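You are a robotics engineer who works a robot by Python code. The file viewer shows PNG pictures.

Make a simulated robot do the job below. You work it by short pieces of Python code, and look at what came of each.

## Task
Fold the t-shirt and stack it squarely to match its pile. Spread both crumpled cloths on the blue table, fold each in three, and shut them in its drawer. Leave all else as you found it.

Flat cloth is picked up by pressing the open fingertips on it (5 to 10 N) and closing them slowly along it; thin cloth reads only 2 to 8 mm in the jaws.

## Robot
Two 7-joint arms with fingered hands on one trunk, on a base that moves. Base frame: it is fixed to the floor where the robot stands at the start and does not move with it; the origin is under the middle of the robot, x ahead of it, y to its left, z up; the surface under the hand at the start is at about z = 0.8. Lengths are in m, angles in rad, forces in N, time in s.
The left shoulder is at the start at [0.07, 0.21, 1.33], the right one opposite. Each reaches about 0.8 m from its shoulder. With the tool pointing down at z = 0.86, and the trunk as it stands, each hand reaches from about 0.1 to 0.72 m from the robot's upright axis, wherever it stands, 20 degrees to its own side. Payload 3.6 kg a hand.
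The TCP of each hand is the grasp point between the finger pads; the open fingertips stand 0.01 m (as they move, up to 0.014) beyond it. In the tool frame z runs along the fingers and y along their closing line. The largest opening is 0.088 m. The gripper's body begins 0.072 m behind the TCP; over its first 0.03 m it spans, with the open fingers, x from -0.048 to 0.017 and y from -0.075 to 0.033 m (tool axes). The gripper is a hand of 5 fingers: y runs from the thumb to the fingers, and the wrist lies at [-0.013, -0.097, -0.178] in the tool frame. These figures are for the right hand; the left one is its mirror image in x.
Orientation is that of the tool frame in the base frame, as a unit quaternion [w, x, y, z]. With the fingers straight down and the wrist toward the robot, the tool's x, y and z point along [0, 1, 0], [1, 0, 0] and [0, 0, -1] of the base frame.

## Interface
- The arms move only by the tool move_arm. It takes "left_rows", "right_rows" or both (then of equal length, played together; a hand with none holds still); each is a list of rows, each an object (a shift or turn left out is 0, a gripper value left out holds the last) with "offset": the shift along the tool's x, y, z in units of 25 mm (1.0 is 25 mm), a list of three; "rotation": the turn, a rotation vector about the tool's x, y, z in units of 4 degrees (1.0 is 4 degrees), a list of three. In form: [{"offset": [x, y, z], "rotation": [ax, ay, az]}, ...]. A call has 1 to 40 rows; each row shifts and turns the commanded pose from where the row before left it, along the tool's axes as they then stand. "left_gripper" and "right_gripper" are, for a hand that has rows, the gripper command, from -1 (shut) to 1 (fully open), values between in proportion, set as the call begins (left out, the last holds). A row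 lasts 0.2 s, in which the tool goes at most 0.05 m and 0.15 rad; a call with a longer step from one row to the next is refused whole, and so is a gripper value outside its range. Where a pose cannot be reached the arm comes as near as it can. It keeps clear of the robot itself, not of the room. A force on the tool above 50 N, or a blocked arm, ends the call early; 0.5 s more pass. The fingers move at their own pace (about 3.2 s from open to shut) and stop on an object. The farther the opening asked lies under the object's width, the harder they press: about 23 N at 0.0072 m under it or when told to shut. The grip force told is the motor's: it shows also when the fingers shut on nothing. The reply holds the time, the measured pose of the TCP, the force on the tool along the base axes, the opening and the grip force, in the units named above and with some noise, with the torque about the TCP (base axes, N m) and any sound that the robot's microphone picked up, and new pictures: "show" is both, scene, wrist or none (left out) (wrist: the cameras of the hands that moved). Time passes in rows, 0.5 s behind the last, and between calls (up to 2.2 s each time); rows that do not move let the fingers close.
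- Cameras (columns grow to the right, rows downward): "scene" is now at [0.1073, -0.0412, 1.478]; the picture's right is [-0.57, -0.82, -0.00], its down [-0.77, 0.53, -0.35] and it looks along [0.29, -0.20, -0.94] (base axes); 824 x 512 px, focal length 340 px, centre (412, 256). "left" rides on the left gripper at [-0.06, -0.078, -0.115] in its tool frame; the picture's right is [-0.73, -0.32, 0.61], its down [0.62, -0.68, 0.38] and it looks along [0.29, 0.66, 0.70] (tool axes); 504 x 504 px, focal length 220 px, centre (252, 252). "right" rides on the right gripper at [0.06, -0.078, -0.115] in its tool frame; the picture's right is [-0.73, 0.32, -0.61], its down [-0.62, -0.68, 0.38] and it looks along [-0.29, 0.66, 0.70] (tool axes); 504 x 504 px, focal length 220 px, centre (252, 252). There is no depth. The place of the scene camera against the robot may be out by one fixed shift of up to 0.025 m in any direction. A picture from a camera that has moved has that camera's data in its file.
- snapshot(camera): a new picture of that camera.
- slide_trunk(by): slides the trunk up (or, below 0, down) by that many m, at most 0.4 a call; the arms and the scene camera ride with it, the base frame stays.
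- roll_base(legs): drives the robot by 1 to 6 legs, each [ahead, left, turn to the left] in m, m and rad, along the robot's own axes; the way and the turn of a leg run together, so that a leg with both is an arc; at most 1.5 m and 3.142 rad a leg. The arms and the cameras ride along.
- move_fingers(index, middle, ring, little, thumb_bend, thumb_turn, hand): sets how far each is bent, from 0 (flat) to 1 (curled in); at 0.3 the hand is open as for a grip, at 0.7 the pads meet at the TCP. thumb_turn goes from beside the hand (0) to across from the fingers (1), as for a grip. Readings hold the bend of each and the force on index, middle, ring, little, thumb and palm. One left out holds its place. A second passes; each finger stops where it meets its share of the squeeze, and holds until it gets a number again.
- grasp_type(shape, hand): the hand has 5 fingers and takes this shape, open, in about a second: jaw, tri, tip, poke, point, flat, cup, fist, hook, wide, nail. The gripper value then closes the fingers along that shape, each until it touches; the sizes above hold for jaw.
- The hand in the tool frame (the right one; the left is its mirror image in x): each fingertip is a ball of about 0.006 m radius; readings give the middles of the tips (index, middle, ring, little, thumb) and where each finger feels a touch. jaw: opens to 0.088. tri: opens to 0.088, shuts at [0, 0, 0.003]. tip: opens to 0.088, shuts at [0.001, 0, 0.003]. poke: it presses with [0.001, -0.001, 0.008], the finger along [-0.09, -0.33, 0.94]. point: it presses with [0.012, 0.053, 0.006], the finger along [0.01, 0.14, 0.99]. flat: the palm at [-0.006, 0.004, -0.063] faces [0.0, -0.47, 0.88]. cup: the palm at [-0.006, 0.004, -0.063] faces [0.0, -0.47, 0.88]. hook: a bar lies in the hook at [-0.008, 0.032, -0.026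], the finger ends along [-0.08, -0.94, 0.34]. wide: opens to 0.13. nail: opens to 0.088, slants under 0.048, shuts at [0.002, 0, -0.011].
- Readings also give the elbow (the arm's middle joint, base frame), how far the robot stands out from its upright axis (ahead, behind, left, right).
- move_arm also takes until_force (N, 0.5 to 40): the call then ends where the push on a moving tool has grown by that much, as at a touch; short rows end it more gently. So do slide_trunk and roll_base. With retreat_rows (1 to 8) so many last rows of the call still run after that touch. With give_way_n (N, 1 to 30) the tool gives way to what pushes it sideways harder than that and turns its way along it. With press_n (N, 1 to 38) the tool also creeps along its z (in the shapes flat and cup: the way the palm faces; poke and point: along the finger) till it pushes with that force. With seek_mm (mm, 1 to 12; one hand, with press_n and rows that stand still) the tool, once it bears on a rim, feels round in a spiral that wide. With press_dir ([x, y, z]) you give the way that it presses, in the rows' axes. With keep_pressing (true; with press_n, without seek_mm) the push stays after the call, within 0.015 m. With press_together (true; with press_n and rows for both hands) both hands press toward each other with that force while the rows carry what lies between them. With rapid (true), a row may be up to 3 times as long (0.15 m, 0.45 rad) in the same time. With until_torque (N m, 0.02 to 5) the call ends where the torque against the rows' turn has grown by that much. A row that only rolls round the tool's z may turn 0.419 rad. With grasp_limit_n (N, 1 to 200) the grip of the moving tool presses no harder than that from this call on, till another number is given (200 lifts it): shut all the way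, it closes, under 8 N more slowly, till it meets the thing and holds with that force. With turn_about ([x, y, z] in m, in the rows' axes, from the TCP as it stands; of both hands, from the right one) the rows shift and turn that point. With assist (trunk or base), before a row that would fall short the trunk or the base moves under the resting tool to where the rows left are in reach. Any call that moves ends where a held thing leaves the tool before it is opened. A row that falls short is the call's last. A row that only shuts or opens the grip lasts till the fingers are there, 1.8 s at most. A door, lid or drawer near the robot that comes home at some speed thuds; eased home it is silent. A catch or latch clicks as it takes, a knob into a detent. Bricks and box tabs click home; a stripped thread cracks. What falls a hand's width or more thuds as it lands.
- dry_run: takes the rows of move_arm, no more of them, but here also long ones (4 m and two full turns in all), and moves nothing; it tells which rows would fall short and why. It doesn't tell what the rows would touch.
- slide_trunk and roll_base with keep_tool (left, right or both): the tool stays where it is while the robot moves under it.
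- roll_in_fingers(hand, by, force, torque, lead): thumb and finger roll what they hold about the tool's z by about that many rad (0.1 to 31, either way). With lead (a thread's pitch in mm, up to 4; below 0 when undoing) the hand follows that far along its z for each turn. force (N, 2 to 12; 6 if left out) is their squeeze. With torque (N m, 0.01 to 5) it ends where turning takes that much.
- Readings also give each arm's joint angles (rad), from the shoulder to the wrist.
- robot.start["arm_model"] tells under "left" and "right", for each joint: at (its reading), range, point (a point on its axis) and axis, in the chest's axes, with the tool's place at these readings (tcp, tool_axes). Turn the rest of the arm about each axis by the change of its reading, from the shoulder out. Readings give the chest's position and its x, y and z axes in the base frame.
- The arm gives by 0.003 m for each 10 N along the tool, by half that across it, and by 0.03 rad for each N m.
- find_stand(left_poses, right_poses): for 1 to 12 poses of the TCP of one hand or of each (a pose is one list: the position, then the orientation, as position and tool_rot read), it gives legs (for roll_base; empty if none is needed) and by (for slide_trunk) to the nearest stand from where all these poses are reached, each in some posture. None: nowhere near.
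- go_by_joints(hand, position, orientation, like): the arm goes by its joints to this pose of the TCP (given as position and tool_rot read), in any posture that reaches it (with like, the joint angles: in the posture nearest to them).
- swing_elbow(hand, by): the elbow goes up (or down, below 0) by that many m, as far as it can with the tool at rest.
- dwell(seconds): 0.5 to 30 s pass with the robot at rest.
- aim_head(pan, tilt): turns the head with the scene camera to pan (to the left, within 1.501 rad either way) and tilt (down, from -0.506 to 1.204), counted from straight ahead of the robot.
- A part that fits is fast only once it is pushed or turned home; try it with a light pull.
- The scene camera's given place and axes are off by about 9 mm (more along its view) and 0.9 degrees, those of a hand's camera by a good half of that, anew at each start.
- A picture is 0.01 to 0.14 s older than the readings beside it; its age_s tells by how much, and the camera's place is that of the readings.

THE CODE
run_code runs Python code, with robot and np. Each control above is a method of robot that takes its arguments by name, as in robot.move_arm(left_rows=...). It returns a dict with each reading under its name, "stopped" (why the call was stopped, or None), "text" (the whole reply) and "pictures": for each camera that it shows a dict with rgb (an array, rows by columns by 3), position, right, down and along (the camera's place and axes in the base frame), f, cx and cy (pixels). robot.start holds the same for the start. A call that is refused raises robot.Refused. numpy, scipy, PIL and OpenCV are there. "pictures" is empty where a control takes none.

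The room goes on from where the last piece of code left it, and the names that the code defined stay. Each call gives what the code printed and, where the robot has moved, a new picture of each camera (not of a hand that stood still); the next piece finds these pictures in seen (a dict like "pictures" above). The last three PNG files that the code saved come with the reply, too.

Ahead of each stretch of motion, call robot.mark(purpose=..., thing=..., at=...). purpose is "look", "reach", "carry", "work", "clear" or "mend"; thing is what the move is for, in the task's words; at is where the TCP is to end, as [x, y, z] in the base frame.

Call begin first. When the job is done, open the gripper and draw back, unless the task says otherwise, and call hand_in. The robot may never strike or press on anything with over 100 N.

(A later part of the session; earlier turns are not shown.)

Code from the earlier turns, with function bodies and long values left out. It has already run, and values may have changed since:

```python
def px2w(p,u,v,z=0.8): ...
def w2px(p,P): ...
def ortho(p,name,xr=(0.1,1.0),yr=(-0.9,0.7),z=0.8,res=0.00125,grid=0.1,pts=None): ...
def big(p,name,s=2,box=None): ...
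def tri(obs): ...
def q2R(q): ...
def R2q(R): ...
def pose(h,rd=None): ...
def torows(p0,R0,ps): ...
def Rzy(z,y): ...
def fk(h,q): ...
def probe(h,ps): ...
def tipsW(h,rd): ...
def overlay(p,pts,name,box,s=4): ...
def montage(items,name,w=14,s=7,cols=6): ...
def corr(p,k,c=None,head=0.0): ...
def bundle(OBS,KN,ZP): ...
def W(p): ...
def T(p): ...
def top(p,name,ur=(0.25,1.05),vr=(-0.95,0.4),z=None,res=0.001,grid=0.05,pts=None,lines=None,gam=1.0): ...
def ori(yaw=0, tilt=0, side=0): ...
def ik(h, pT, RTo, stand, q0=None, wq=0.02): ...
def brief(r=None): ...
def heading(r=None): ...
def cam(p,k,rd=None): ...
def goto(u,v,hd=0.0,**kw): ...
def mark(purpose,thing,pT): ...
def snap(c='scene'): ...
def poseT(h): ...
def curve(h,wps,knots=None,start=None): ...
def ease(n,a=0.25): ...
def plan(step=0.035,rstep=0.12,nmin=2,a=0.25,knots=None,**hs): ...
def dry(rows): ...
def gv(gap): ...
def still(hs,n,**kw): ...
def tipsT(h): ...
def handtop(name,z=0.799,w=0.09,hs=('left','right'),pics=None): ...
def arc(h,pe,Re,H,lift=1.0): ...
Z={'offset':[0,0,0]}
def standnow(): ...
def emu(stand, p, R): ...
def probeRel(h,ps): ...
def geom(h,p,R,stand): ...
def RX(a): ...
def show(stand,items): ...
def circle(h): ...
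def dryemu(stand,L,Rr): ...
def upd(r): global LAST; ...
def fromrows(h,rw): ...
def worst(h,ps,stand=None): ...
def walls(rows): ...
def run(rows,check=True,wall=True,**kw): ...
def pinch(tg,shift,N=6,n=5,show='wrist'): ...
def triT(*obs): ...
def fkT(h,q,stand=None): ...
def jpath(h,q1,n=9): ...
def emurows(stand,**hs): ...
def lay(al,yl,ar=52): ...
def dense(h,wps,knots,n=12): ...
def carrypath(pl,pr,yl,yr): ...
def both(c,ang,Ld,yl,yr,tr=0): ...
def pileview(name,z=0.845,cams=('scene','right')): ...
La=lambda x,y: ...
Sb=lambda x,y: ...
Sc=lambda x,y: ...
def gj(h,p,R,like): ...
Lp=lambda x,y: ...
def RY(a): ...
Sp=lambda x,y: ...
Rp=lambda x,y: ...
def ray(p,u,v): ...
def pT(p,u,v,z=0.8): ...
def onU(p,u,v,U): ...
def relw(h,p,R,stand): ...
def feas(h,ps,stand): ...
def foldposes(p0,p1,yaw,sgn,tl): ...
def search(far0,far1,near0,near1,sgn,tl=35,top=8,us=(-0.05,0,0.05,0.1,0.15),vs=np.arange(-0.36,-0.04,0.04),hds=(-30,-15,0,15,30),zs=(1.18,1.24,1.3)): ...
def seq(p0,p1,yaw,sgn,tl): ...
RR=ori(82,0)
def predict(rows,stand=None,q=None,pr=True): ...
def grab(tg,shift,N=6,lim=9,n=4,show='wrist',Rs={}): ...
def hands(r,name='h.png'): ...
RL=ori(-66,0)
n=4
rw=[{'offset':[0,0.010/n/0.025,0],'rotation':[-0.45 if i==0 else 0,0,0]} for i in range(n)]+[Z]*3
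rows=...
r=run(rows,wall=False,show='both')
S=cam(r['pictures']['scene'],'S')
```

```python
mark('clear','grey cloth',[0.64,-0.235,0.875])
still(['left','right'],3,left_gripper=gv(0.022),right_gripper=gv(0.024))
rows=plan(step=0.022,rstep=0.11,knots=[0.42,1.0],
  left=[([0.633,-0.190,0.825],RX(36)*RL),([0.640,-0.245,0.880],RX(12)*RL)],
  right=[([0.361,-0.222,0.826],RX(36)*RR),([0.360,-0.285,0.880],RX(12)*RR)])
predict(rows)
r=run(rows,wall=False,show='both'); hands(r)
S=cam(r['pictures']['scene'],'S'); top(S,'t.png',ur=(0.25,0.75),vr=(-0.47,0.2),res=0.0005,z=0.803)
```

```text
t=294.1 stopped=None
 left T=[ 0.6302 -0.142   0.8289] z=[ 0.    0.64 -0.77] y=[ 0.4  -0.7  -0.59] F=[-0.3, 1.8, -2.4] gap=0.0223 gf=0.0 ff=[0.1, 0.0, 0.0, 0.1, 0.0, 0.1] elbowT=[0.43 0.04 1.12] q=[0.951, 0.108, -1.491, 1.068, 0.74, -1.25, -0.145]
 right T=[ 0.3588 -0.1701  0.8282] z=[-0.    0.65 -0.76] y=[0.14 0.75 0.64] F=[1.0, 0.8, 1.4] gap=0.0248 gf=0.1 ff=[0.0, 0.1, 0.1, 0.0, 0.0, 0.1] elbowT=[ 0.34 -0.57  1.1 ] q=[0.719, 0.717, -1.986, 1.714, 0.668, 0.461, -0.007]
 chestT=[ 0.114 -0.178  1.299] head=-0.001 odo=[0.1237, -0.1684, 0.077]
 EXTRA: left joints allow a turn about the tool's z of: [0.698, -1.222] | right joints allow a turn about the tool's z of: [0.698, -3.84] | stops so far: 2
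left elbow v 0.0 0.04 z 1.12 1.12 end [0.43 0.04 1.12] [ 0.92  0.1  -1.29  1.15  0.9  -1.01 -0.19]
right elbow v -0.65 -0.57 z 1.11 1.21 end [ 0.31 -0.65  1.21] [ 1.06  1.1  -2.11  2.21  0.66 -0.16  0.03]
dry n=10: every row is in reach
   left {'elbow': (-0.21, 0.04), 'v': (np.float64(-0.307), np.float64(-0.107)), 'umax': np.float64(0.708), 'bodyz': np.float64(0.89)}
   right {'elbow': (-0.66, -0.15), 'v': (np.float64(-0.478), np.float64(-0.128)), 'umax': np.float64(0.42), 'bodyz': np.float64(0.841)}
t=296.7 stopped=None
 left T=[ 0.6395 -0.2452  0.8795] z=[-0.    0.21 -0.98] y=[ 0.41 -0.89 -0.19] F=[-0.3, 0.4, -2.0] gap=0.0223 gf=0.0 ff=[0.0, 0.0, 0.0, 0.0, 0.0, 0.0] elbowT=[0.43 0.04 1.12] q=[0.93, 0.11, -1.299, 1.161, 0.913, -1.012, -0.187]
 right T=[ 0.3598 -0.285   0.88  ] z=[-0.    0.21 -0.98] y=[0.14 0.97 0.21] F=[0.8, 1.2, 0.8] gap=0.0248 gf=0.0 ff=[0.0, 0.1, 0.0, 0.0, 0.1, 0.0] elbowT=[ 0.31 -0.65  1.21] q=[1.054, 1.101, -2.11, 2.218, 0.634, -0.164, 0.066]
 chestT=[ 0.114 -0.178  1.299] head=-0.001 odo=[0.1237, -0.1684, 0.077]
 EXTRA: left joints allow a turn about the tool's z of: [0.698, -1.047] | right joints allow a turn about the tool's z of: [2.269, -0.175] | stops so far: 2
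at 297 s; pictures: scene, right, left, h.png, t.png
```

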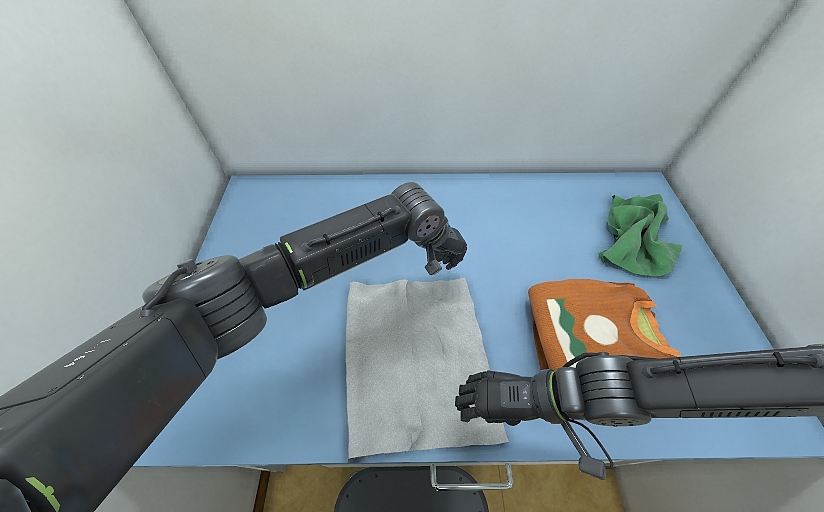

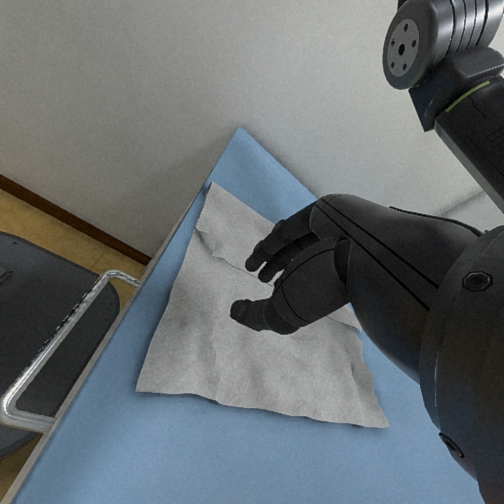

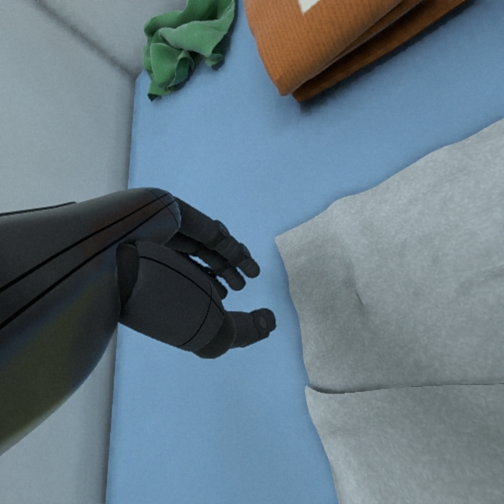

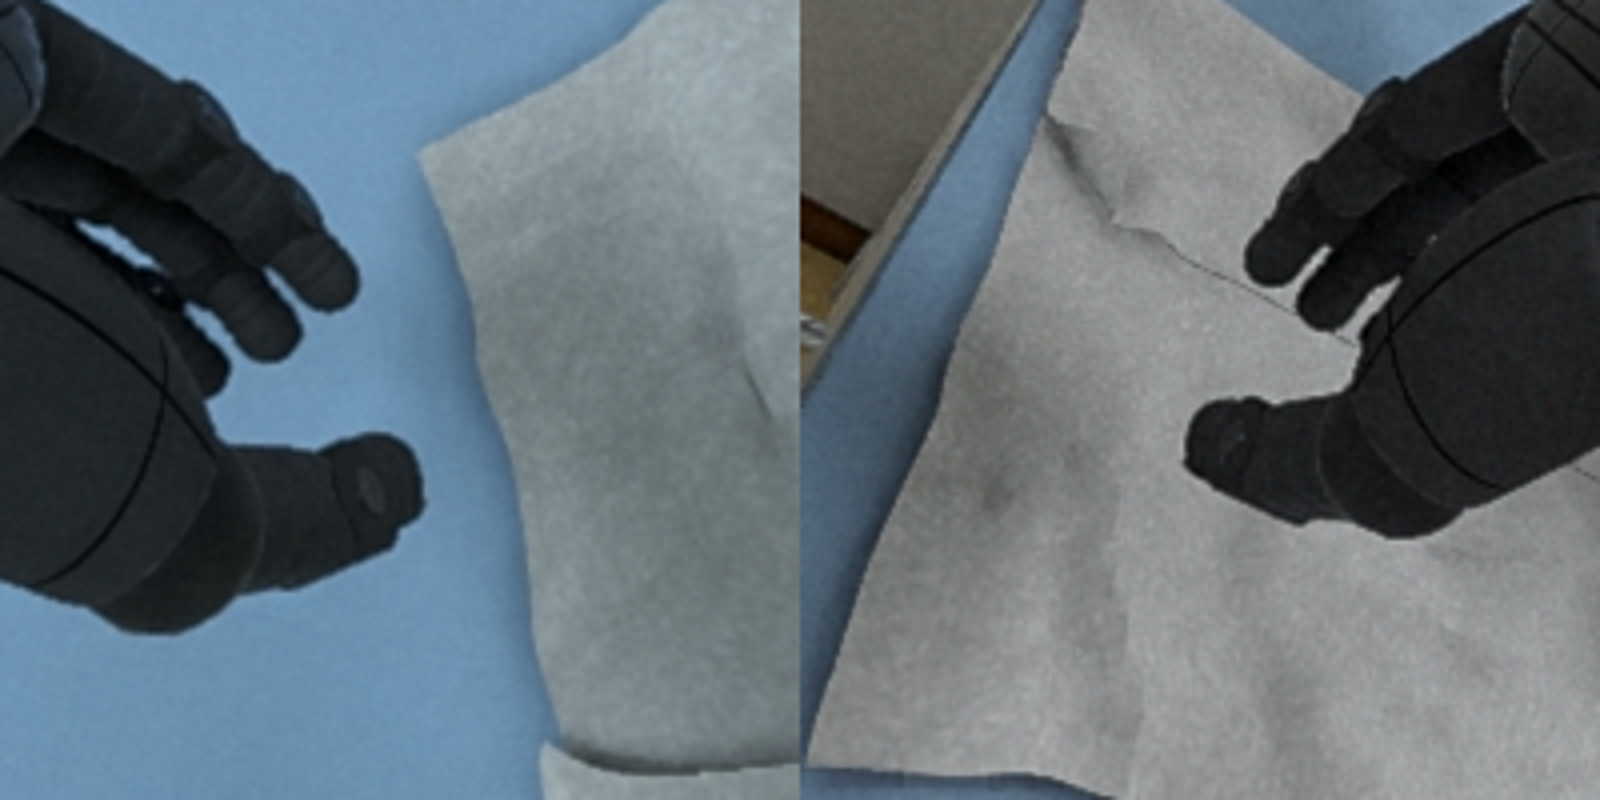

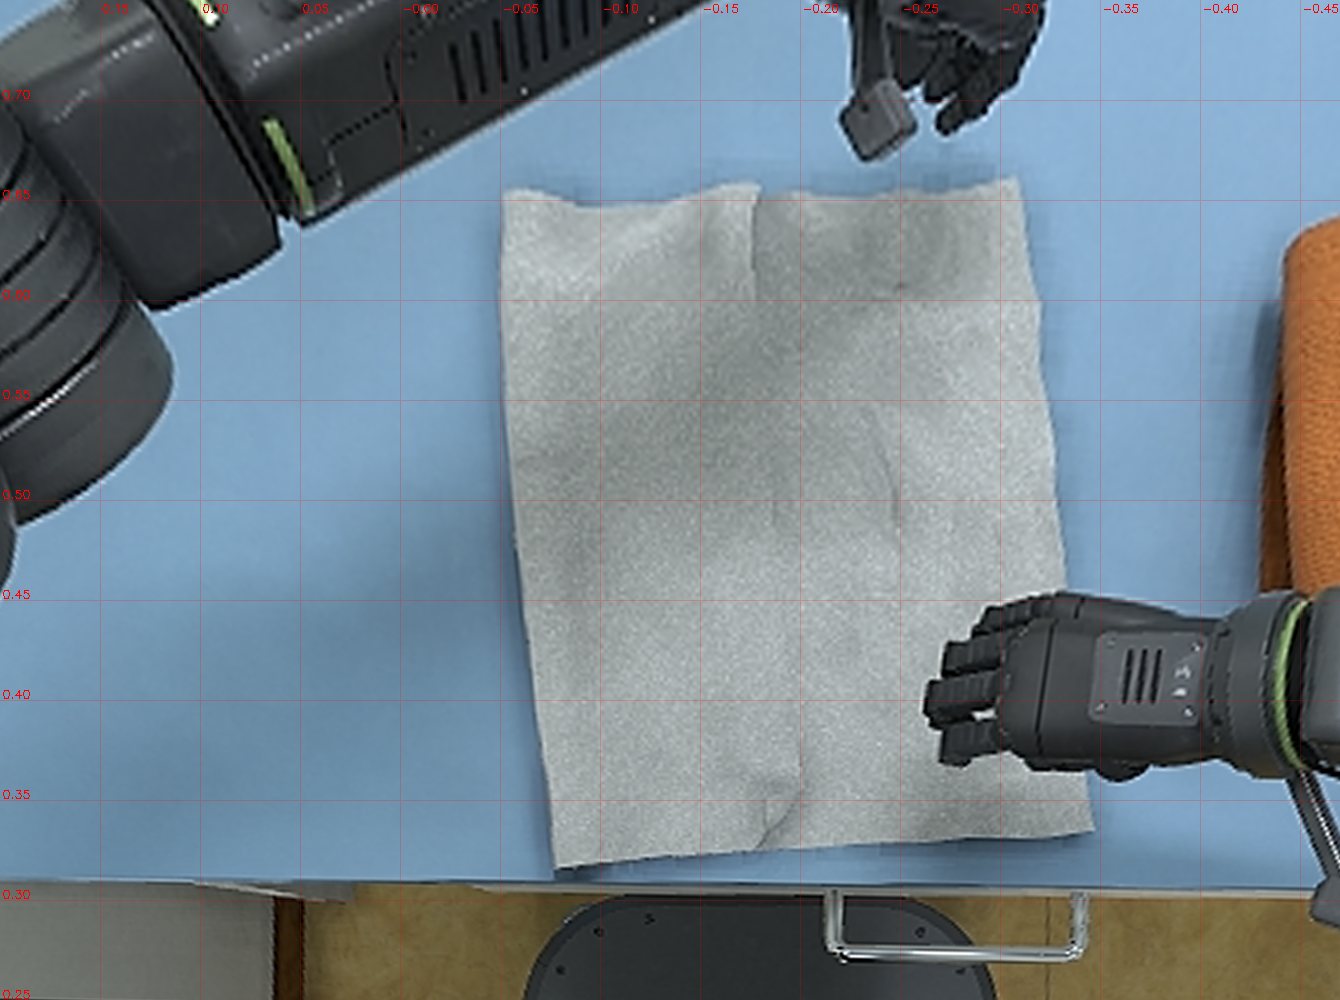

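```python
mark('reach','grey cloth',[0.635,-0.297,0.812])
RL=ori(-66,0); RR=ori(85,-1.5)
rows=plan(step=0.025,rstep=0.1,nmin=4,left=[([0.635,-0.297,0.835],RL)],right=[([0.355,-0.326,0.835],RR)])
r=run(rows,show='wrist',left_gripper=gv(0.026),right_gripper=gv(0.027))
handtop('h.png',z=0.802,w=0.07,pics=r['pictures'])
print(tipsT('left')-poseT('left')[0]);print(tipsT('right')-poseT('right')[0])
```

```text
dry n=4: every row is in reach
   left {'elbow': (-0.21, 0.04), 'v': (np.float64(-0.36), np.float64(-0.133)), 'umax': np.float64(0.707), 'bodyz': np.float64(0.915)}
   right {'elbow': (-0.66, -0.15), 'v': (np.float64(-0.479), np.float64(-0.231)), 'umax': np.float64(0.42), 'bodyz': np.float64(0.917)}
t=297.9 stopped=None
 left T=[ 0.6352 -0.2972  0.8349] z=[-0.    0.01 -1.  ] y=[ 0.4  -0.92 -0.01] F=[0.0, 1.1, 0.0] gap=0.0248 gf=0.1 ff=[0.1, 0.0, 0.0, 0.0, 0.0, 0.0] elbowT=[0.41 0.   1.1 ] q=[0.829, -0.014, -1.243, 0.915, 1.025, -0.738, -0.389]
 right T=[ 0.3554 -0.3258  0.8354] z=[-0.   -0.02 -1.  ] y=[ 0.09  1.   -0.02] F=[0.5, 1.3, 1.2] gap=0.0274 gf=0.1 ff=[0.0, 0.0, 0.1, 0.1, 0.0, 0.0] elbowT=[ 0.32 -0.64  1.2 ] q=[1.045, 1.063, -2.142, 2.157, 0.635, -0.354, 0.0]
 chestT=[ 0.114 -0.179  1.298] head=-0.001 odo=[0.1237, -0.1684, 0.077]
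 EXTRA: left joints allow a turn about the tool's z of: [0.349, -1.222] | right joints allow a turn about the tool's z of: [1.571, -0.349] | stops so far: 2
[[ 0.00270007 -0.01900049 -0.00431522]
 [ 0.01597721 -0.0139208  -0.00299834]
 [ 0.02881214 -0.00784346 -0.0001751 ]
 [ 0.04113761 -0.00510278  0.01082906]
 [-0.00692365  0.01794556 -0.00228694]]
[[-2.83842929e-03  2.01594821e-02 -3.07710940e-03]
 [ 1.12088862e-02  1.78036958e-02 -3.54954722e-03]
 [ 2.41072877e-02  1.83577922e-02  1.19434726e-05]
 [ 3.78978727e-02  1.87890094e-02  1.00764265e-02]
 [-2.18572279e-03 -2.02162686e-02 -1.01247139e-03]]
at 298 s; pictures: scene, right, left, h.png
```

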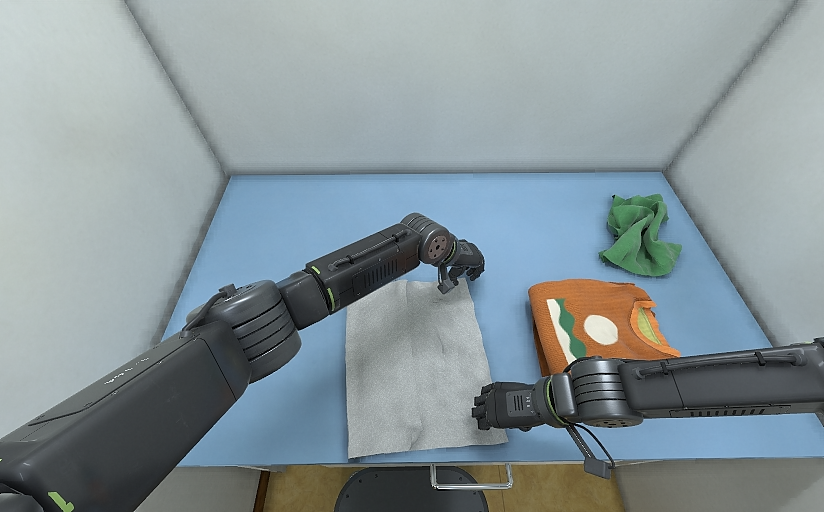

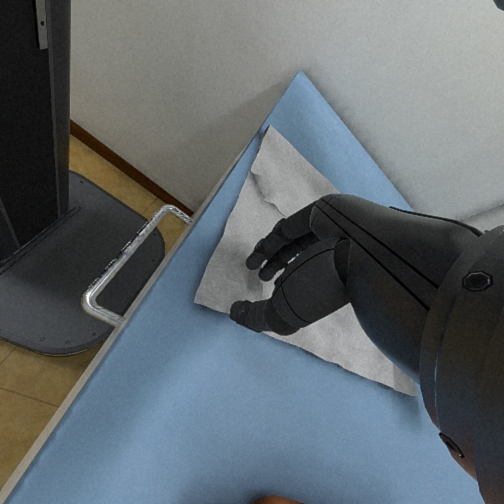

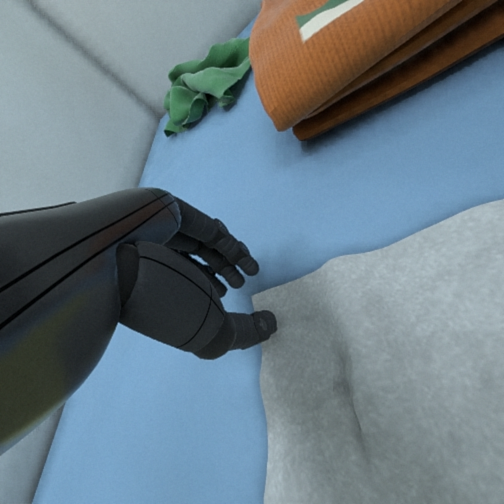

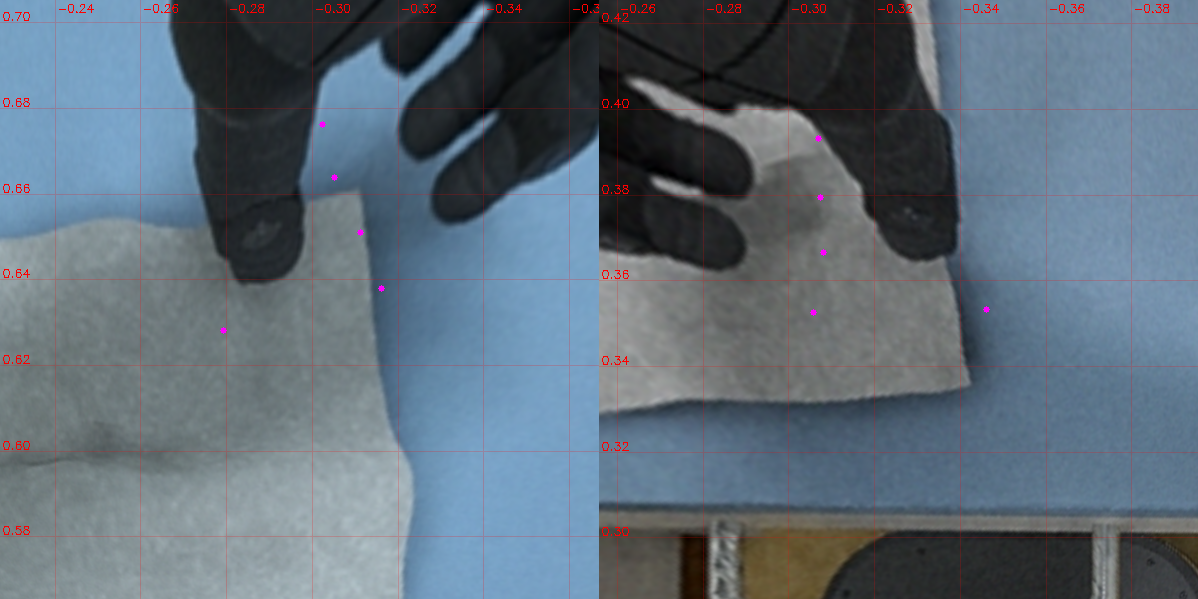

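```python
r=grab({'left':[0.635,-0.296,0.812],'right':[0.355,-0.322,0.812]},{'left':-0.011,'right':0.010},N=8,Rs={'right':ori(85,-1.0)})
hands(r); print(tipsT('left'),tipsT('right'))
```

```text
dry n=3: every row is in reach
   left {'elbow': (-0.18, 0.0), 'v': (np.float64(-0.36), np.float64(-0.143)), 'umax': np.float64(0.703), 'bodyz': np.float64(0.892)}
   right {'elbow': (-0.65, -0.16), 'v': (np.float64(-0.479), np.float64(-0.26)), 'umax': np.float64(0.42), 'bodyz': np.float64(0.893)}
t=299.1 stopped=None
 left T=[ 0.6356 -0.296   0.8123] z=[-0.    0.01 -1.  ] y=[ 0.4  -0.92 -0.01] F=[-0.5, 0.3, -0.3] gap=0.0248 gf=0.0 ff=[0.1, 0.0, 0.0, 0.0, 0.0, 0.1] elbowT=[ 0.41 -0.01  1.1 ] q=[0.841, -0.047, -1.314, 0.798, 1.127, -0.654, -0.459]
 right T=[ 0.3554 -0.3226  0.8121] z=[-0.   -0.02 -1.  ] y=[ 0.09  1.   -0.02] F=[0.4, 0.5, 1.5] gap=0.0274 gf=0.0 ff=[0.0, 0.0, 0.0, 0.0, 0.1, 0.0] elbowT=[ 0.32 -0.63  1.18] q=[0.974, 1.016, -2.108, 2.079, 0.593, -0.326, 0.021]
 chestT=[ 0.114 -0.178  1.298] head=-0.001 odo=[0.1237, -0.1684, 0.077]
 EXTRA: left joints allow a turn about the tool's z of: [0.175, -1.222] | right joints allow a turn about the tool's z of: [2.443, -0.349] | stops so far: 2
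   left {'elbow': (-0.17, -0.01), 'v': (np.float64(-0.359), np.float64(-0.143)), 'umax': np.float64(0.704), 'bodyz': np.float64(0.893)}
   right {'elbow': (-0.64, -0.16), 'v': (np.float64(-0.476), np.float64(-0.261)), 'umax': np.float64(0.42), 'bodyz': np.float64(0.894)}
t=300.4 stopped=None
 left T=[ 0.6359 -0.2966  0.8102] z=[ 0.  0. -1.] y=[ 0.41 -0.91 -0.  ] F=[-1.4, 1.0, 13.1] gap=0.0252 gf=0.1 ff=[1.1, 0.0, 0.0, 0.0, 0.0, 0.1] elbowT=[ 0.41 -0.01  1.1 ] q=[0.838, -0.065, -1.306, 0.759, 1.145, -0.644, -0.494]
 right T=[ 0.3541 -0.3216  0.8113] z=[-0.   -0.02 -1.  ] y=[ 0.09  1.   -0.02] F=[0.7, 0.6, 6.3] gap=0.0257 gf=0.0 ff=[0.0, 0.0, 0.1, 0.1, 0.1, 0.1] elbowT=[ 0.32 -0.63  1.18] q=[0.97, 1.012, -2.108, 2.072, 0.593, -0.318, 0.019]
 chestT=[ 0.112 -0.178  1.298] head=-0.001 odo=[0.1237, -0.1684, 0.077]
 EXTRA: left joints allow a turn about the tool's z of: [0.175, 0.0] | right joints allow a turn about the tool's z of: [2.443, -0.349] | stops so far: 2
   left {'elbow': (-0.17, -0.0), 'v': (np.float64(-0.357), np.float64(-0.133)), 'umax': np.float64(0.703), 'bodyz': np.float64(0.89)}
   right {'elbow': (-0.64, -0.16), 'v': (np.float64(-0.473), np.float64(-0.25)), 'umax': np.float64(0.42), 'bodyz': np.float64(0.893)}
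t=302.4 stopped=None
 left T=[ 0.6318 -0.2862  0.8107] z=[ 0.  0. -1.] y=[ 0.4  -0.92 -0.  ] F=[0.3, 0.9, 6.2] gap=0.0000 gf=9.4 ff=[0.1, 0.0, 0.0, 0.0, 0.0, 0.0] elbowT=[0.41 0.   1.1 ] q=[0.827, -0.007, -1.312, 0.853, 1.108, -0.654, -0.442]
 right T=[ 0.3555 -0.3118  0.8105] z=[-0.   -0.02 -1.  ] y=[ 0.09  1.   -0.02] F=[0.2, 0.8, 7.0] gap=0.0000 gf=9.5 ff=[0.0, 0.0, 0.1, 0.1, 0.0, 0.0] elbowT=[ 0.33 -0.63  1.18] q=[0.946, 0.988, -2.077, 2.072, 0.578, -0.349, 0.044]
 chestT=[ 0.113 -0.178  1.298] head=-0.001 odo=[0.1237, -0.1684, 0.077]
 EXTRA: left joints allow a turn about the tool's z of: [0.349, -1.222] | right joints allow a turn about the tool's z of: [2.443, -0.349] | stops so far: 2
[[ 0.62711843 -0.29275388  0.80637731]
 [ 0.64165892 -0.28557961  0.80681771]
 [ 0.6527996  -0.27641122  0.80995713]
 [ 0.66462216 -0.27231034  0.82138603]
 [ 0.62913552 -0.27973606  0.80771063]] [[ 0.35191567 -0.30972427  0.80755737]
 [ 0.3657765  -0.31305515  0.80760878]
 [ 0.37819844 -0.31448788  0.8103185 ]
 [ 0.39131851 -0.31369159  0.82057567]
 [ 0.35746046 -0.31400804  0.80844875]]
at 303 s; pictures: scene, right, left, h.png
```

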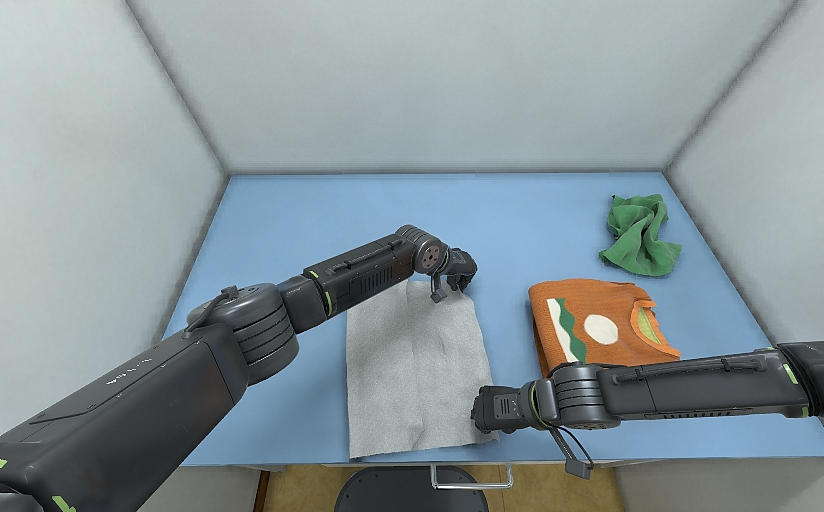

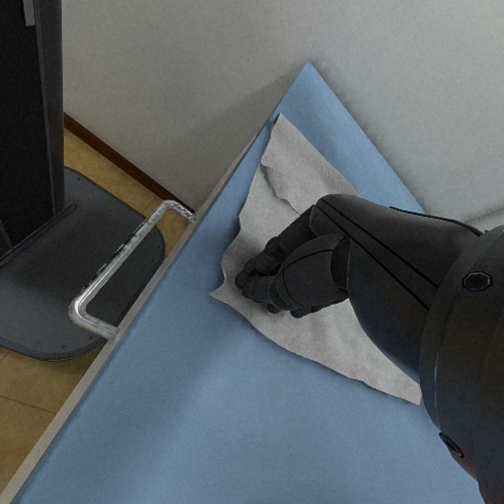

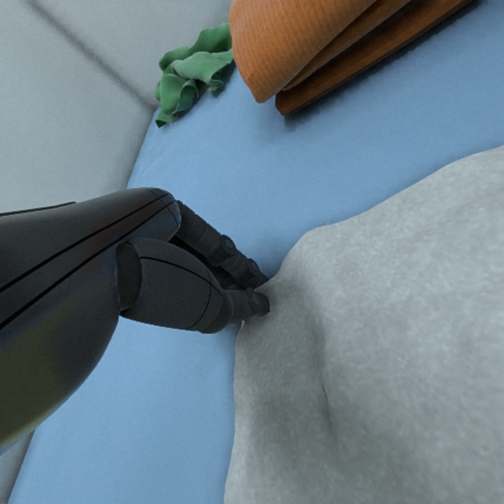

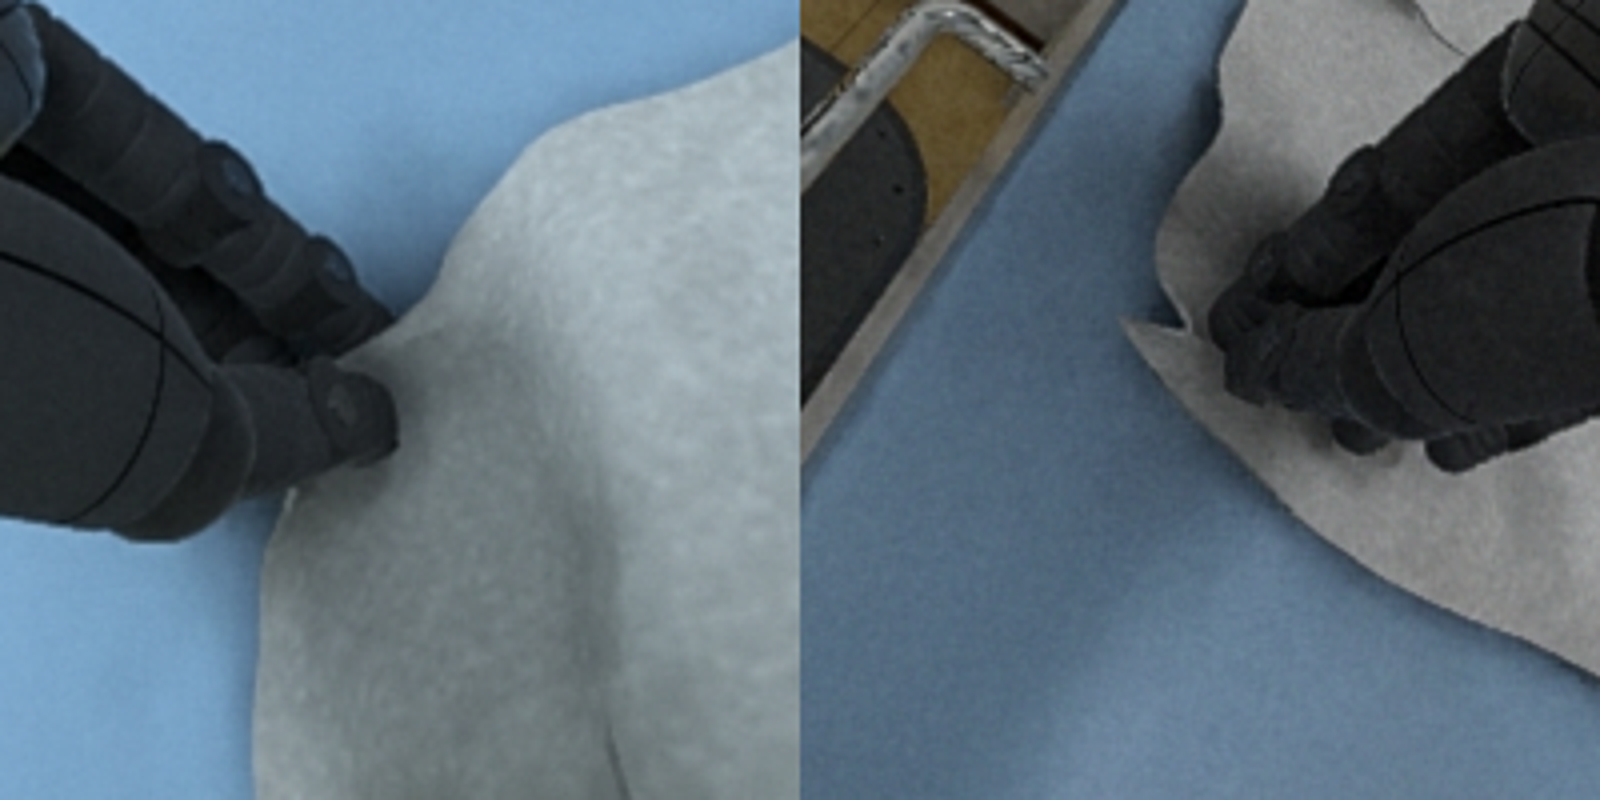

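```python
mark('mend','grey cloth',[0.357,-0.32,0.812])
run({'right_rows':[{'offset':[0,0,-0.3]}]},check=False,wall=False)
rows=plan(step=0.01,nmin=3,right=[([0.357,-0.318,0.828],ori(85,-4))])
r=run(rows,wall=False,show='wrist',right_gripper=gv(0.030))
handtop('h.png',z=0.802,w=0.07,pics=r['pictures'],hs=('right',))
print(tipsT('right')-poseT('right')[0])
```

```text
right {'elbow': (-0.64, -0.15), 'v': (np.float64(-0.465), np.float64(-0.25)), 'umax': np.float64(0.42), 'bodyz': np.float64(0.9)}
t=303.8 stopped=None
 left T=[ 0.6318 -0.2863  0.8108] z=[ 0.  0. -1.] y=[ 0.4  -0.92 -0.  ] F=[-0.5, 1.8, 8.1] gap=0.0000 gf=8.5 ff=[0.0, 0.0, 0.1, 0.1, 0.1, 0.1] elbowT=[0.41 0.   1.1 ] q=[0.827, -0.007, -1.312, 0.853, 1.108, -0.654, -0.442]
 right T=[ 0.355  -0.3122  0.8161] z=[-0.   -0.02 -1.  ] y=[ 0.09  1.   -0.02] F=[0.3, 0.5, 0.6] gap=0.0000 gf=2.9 ff=[0.0, 0.0, 0.0, 0.1, 0.0, 0.0] elbowT=[ 0.33 -0.63  1.18] q=[0.958, 1.0, -2.08, 2.093, 0.585, -0.36, 0.042]
 chestT=[ 0.113 -0.178  1.298] head=-0.001 odo=[0.1237, -0.1684, 0.077]
 EXTRA: right joints allow a turn about the tool's z of: [2.443, -0.349] | stops so far: 2
dry n=3: every row is in reach
   right {'elbow': (-0.64, -0.15), 'v': (np.float64(-0.465), np.float64(-0.252)), 'umax': np.float64(0.423), 'bodyz': np.float64(0.902)}
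t=305.5 stopped=None
 left T=[ 0.6318 -0.2863  0.8108] z=[ 0.  0. -1.] y=[ 0.4  -0.92 -0.  ] F=[-0.7, 1.8, 8.2] gap=0.0000 gf=8.7 ff=[0.0, 0.0, 0.0, 0.0, 0.0, 0.0] elbowT=[0.41 0.   1.1 ] q=[0.827, -0.007, -1.312, 0.853, 1.108, -0.654, -0.442]
 right T=[ 0.3576 -0.3179  0.8278] z=[-0.   -0.07 -1.  ] y=[ 0.09  0.99 -0.07] F=[1.1, 0.3, 0.6] gap=0.0292 gf=0.2 ff=[0.0, 0.0, 0.1, 0.1, 0.1, 0.0] elbowT=[ 0.33 -0.63  1.19] q=[1.004, 1.016, -2.091, 2.143, 0.609, -0.433, 0.038]
 chestT=[ 0.113 -0.178  1.298] head=-0.001 odo=[0.1237, -0.1684, 0.077]
 EXTRA: right joints allow a turn about the tool's z of: [2.443, -0.349] | stops so far: 2
[[-0.00292577  0.0217089  -0.00548574]
 [ 0.01022476  0.02054927 -0.00583023]
 [ 0.02468341  0.01848254 -0.00160459]
 [ 0.0367715   0.02063429  0.00835122]
 [-0.00249191 -0.02201363 -0.00140017]]
at 306 s; pictures: scene, right, h.png
```

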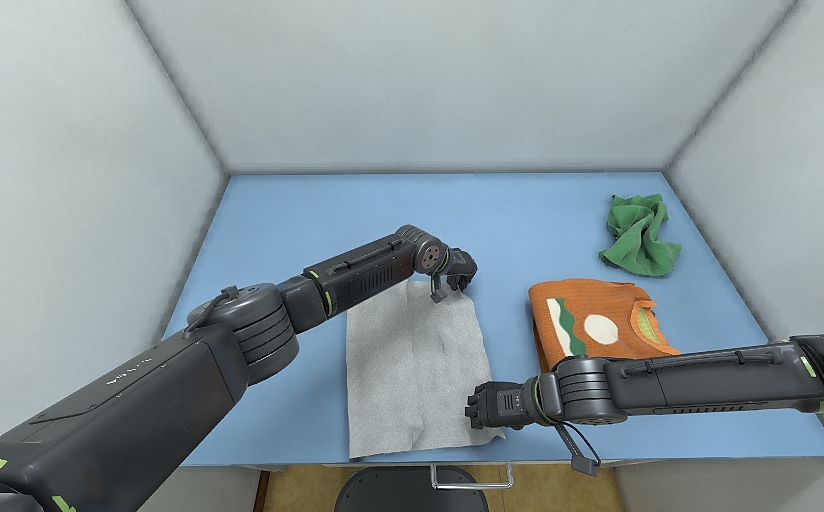

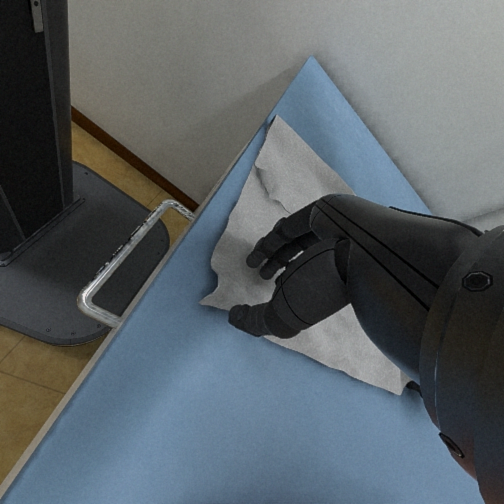

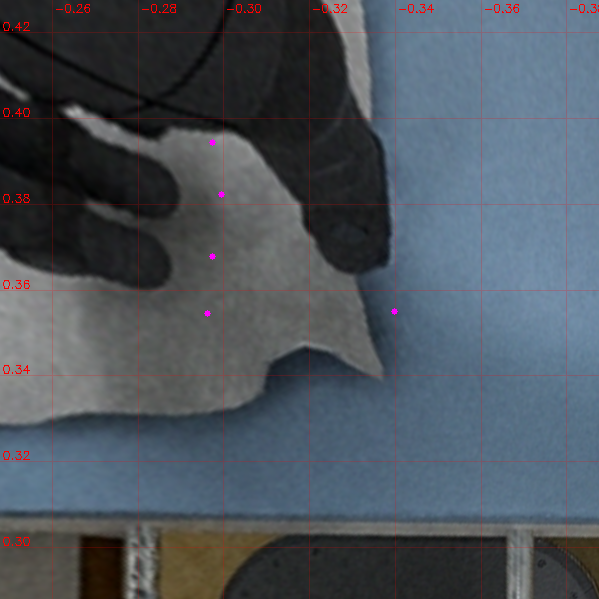

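```python
def grab2(h,p,R,shift,N=8,lev=-0.45,lim=9):
    run(plan(step=0.012,nmin=3,**{h:[(p,R)]}),wall=False)
    run({h+'_rows':[Z]*3},check=False,wall=False,press_n=N)
    print(tipsT(h).round(4))
    n=4
    rw=[{'offset':[0,shift/n/0.025,0],'rotation':[lev if i==0 else 0,0,0]} for i in range(n)]+[Z]*3
    r=run({h+'_rows':rw},check=False,wall=False,press_n=N,grasp_limit_n=lim,show='wrist',**{h+'_gripper':-1})
    print(tipsT(h).round(4)); hands(r); return r
r=grab2('right',[0.360,-0.311,0.8125],ori(85,-3.5),0.008)
```

```text
dry n=3: every row is in reach
   right {'elbow': (-0.64, -0.15), 'v': (np.float64(-0.462), np.float64(-0.25)), 'umax': np.float64(0.425), 'bodyz': np.float64(0.897)}
t=306.6 stopped=None
 left T=[ 0.6318 -0.2863  0.8108] z=[ 0.  0. -1.] y=[ 0.4  -0.92 -0.  ] F=[-0.5, 2.0, 8.0] gap=0.0000 gf=9.0 ff=[0.1, 0.0, 0.0, 0.1, 0.0, 0.0] elbowT=[0.41 0.   1.1 ] q=[0.827, -0.007, -1.312, 0.853, 1.107, -0.654, -0.44]
 right T=[ 0.3597 -0.311   0.813 ] z=[-0.01 -0.06 -1.  ] y=[ 0.09  0.99 -0.06] F=[0.4, 0.8, 1.0] gap=0.0302 gf=0.1 ff=[0.0, 0.0, 0.0, 0.0, 0.0, 0.0] elbowT=[ 0.33 -0.63  1.18] q=[0.974, 0.969, -2.084, 2.08, 0.611, -0.401, 0.044]
 chestT=[ 0.113 -0.178  1.298] head=-0.001 odo=[0.1237, -0.1684, 0.077]
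 EXTRA: right joints allow a turn about the tool's z of: [2.443, -0.349] | stops so far: 2
   right {'elbow': (-0.64, -0.15), 'v': (np.float64(-0.458), np.float64(-0.25)), 'umax': np.float64(0.427), 'bodyz': np.float64(0.897)}
t=307.4 stopped=None
 left T=[ 0.6317 -0.2862  0.8108] z=[ 0.  0. -1.] y=[ 0.4  -0.92 -0.  ] F=[-0.2, 1.5, 8.0] gap=0.0000 gf=9.5 ff=[0.1, 0.0, 0.0, 0.0, 0.0, 0.0] elbowT=[0.41 0.   1.1 ] q=[0.826, -0.007, -1.312, 0.852, 1.108, -0.654, -0.442]
 right T=[ 0.3593 -0.3102  0.8117] z=[-0.01 -0.05 -1.  ] y=[ 0.08  1.   -0.05] F=[1.4, 1.0, 6.6] gap=0.0302 gf=0.2 ff=[0.0, 0.1, 0.0, 0.0, 0.0, 0.0] elbowT=[ 0.33 -0.63  1.18] q=[0.967, 0.967, -2.08, 2.075, 0.606, -0.394, 0.044]
 chestT=[ 0.113 -0.178  1.298] head=-0.001 odo=[0.1237, -0.1684, 0.077]
 EXTRA: right joints allow a turn about the tool's z of: [2.443, -0.349] | stops so far: 2
[[ 0.3559 -0.2891  0.8077]
 [ 0.3701 -0.2909  0.8085]
 [ 0.3839 -0.2916  0.8102]
 [ 0.3961 -0.2896  0.82  ]
 [ 0.3583 -0.3318  0.8107]]
   right {'elbow': (-0.64, -0.15), 'v': (np.float64(-0.462), np.float64(-0.241)), 'umax': np.float64(0.426), 'bodyz': np.float64(0.893)}
t=309.5 stopped=None
 left T=[ 0.6317 -0.2863  0.8108] z=[ 0.  0. -1.] y=[ 0.4  -0.92  0.  ] F=[0.1, 1.6, 7.6] gap=0.0000 gf=9.1 ff=[0.0, 0.0, 0.0, 0.0, 0.0, 0.0] elbowT=[0.41 0.   1.1 ] q=[0.826, -0.007, -1.312, 0.852, 1.11, -0.654, -0.443]
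 right T=[ 0.3597 -0.3026  0.8109] z=[-0.   -0.03 -1.  ] y=[ 0.08  1.   -0.03] F=[0.6, 0.5, 9.9] gap=0.0000 gf=8.8 ff=[0.1, 0.1, 0.0, 0.0, 0.0, 0.0] elbowT=[ 0.33 -0.62  1.17] q=[0.946, 0.956, -2.061, 2.068, 0.59, -0.382, 0.051]
 chestT=[ 0.113 -0.177  1.298] head=-0.001 odo=[0.1237, -0.1684, 0.077]
 EXTRA: right joints allow a turn about the tool's z of: [2.443, -0.349] | stops so far: 2
[[ 0.3543 -0.2996  0.8072]
 [ 0.3691 -0.3035  0.8076]
 [ 0.3823 -0.307   0.8109]
 [ 0.3957 -0.3051  0.8206]
 [ 0.3596 -0.3113  0.8079]]
at 310 s; pictures: scene, right, h.png
```

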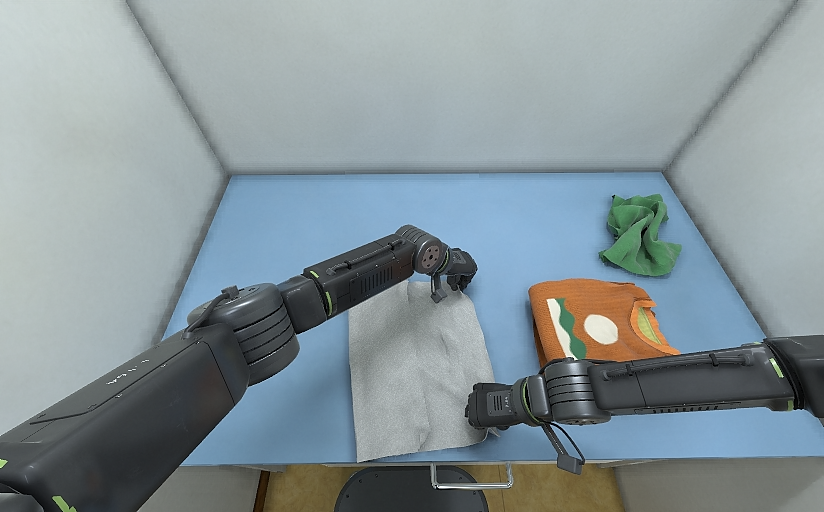

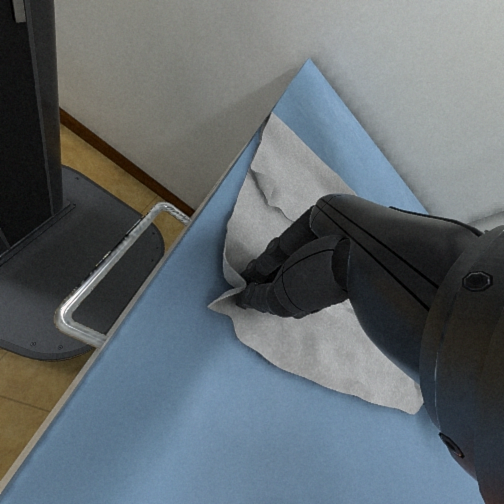

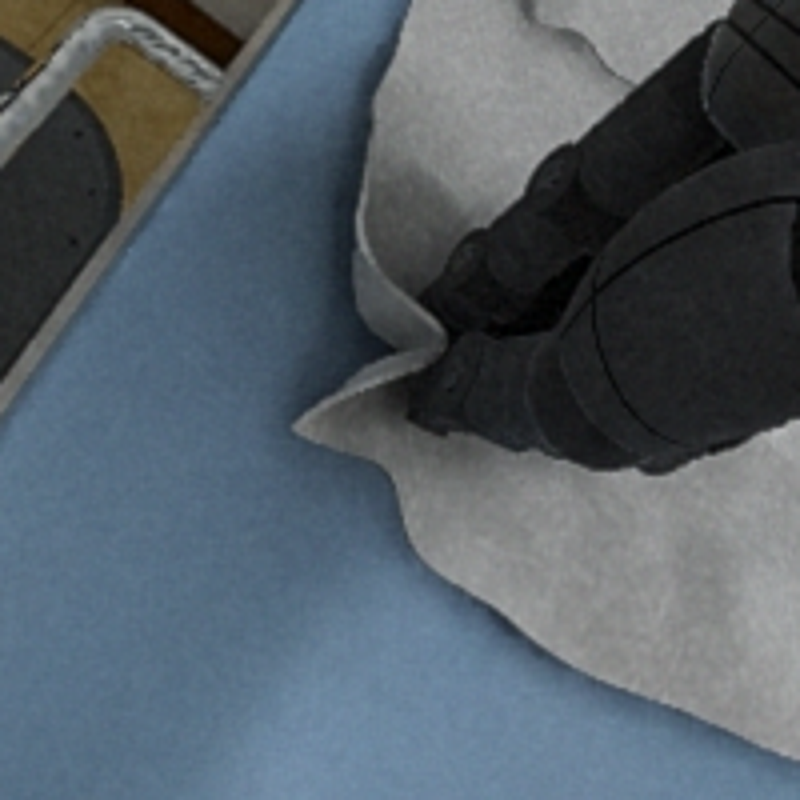

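```python
S=snap('scene'); top(S,'t.png',ur=(0.25,0.75),vr=(-0.47,0.2),res=0.0005,z=0.803)
```

```text
at 310 s; pictures: t.png
```

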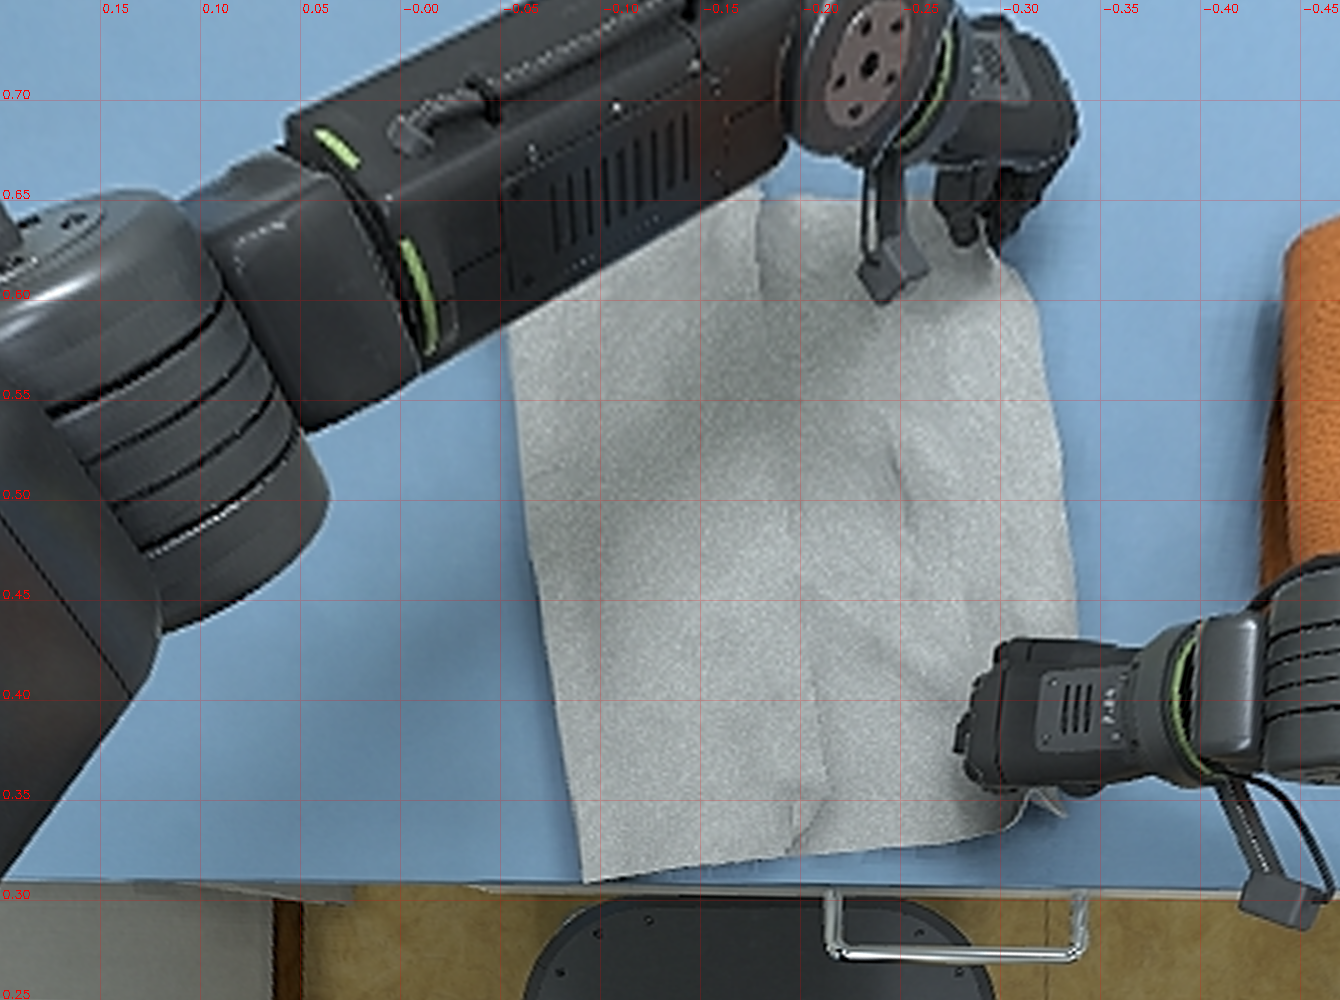

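```python
mark('work','grey cloth',[0.621,-0.098,0.835])
RR=ori(85,0)
rows=plan(step=0.018,nmin=3,left=[([0.631,-0.272,0.850],RX(-6)*RL)],right=[([0.355,-0.292,0.850],RX(-6)*RR)])
r=run(rows,wall=False)
assert min(r['left_grip force'] if 'left_grip force' in r else 9, r['right_grip force'] if 'right_grip force' in r else 9)>5
print([k for k in r if 'grip' in k or 'force' in k])
```

```text
dry n=3: every row is in reach
   left {'elbow': (-0.19, 0.05), 'v': (np.float64(-0.345), np.float64(-0.1)), 'umax': np.float64(0.7), 'bodyz': np.float64(0.9)}
   right {'elbow': (-0.63, -0.12), 'v': (np.float64(-0.447), np.float64(-0.231)), 'umax': np.float64(0.424), 'bodyz': np.float64(0.906)}
t=310.8 stopped=None
 left T=[ 0.6304 -0.2714  0.8467] z=[ 0.   -0.1  -0.99] y=[ 0.41 -0.91  0.09] F=[-0.5, -0.7, -1.1] gap=0.0000 gf=8.7 ff=[0.0, 0.0, 0.0, 0.0, 0.0, 0.0] elbowT=[0.41 0.05 1.09] q=[0.808, 0.147, -1.26, 1.101, 1.131, -0.672, -0.396]
 right T=[ 0.356  -0.2937  0.8476] z=[-0.   -0.1  -0.99] y=[ 0.09  0.99 -0.1 ] F=[0.6, 1.0, 1.0] gap=0.0000 gf=9.1 ff=[0.1, 0.0, 0.1, 0.0, 0.0, 0.0] elbowT=[ 0.33 -0.63  1.18] q=[0.976, 0.972, -2.011, 2.225, 0.572, -0.597, 0.12]
 chestT=[ 0.114 -0.178  1.298] head=-0.001 odo=[0.1237, -0.1684, 0.077]
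 EXTRA: left joints allow a turn about the tool's z of: [0.698, -1.396] | right joints allow a turn about the tool's z of: [1.222, -3.316] | stops so far: 2
['left_force', 'left_gripper_force', 'left_finger forces', 'right_force', 'right_gripper_force', 'right_finger forces']
at 311 s; pictures: scene, right, left
```

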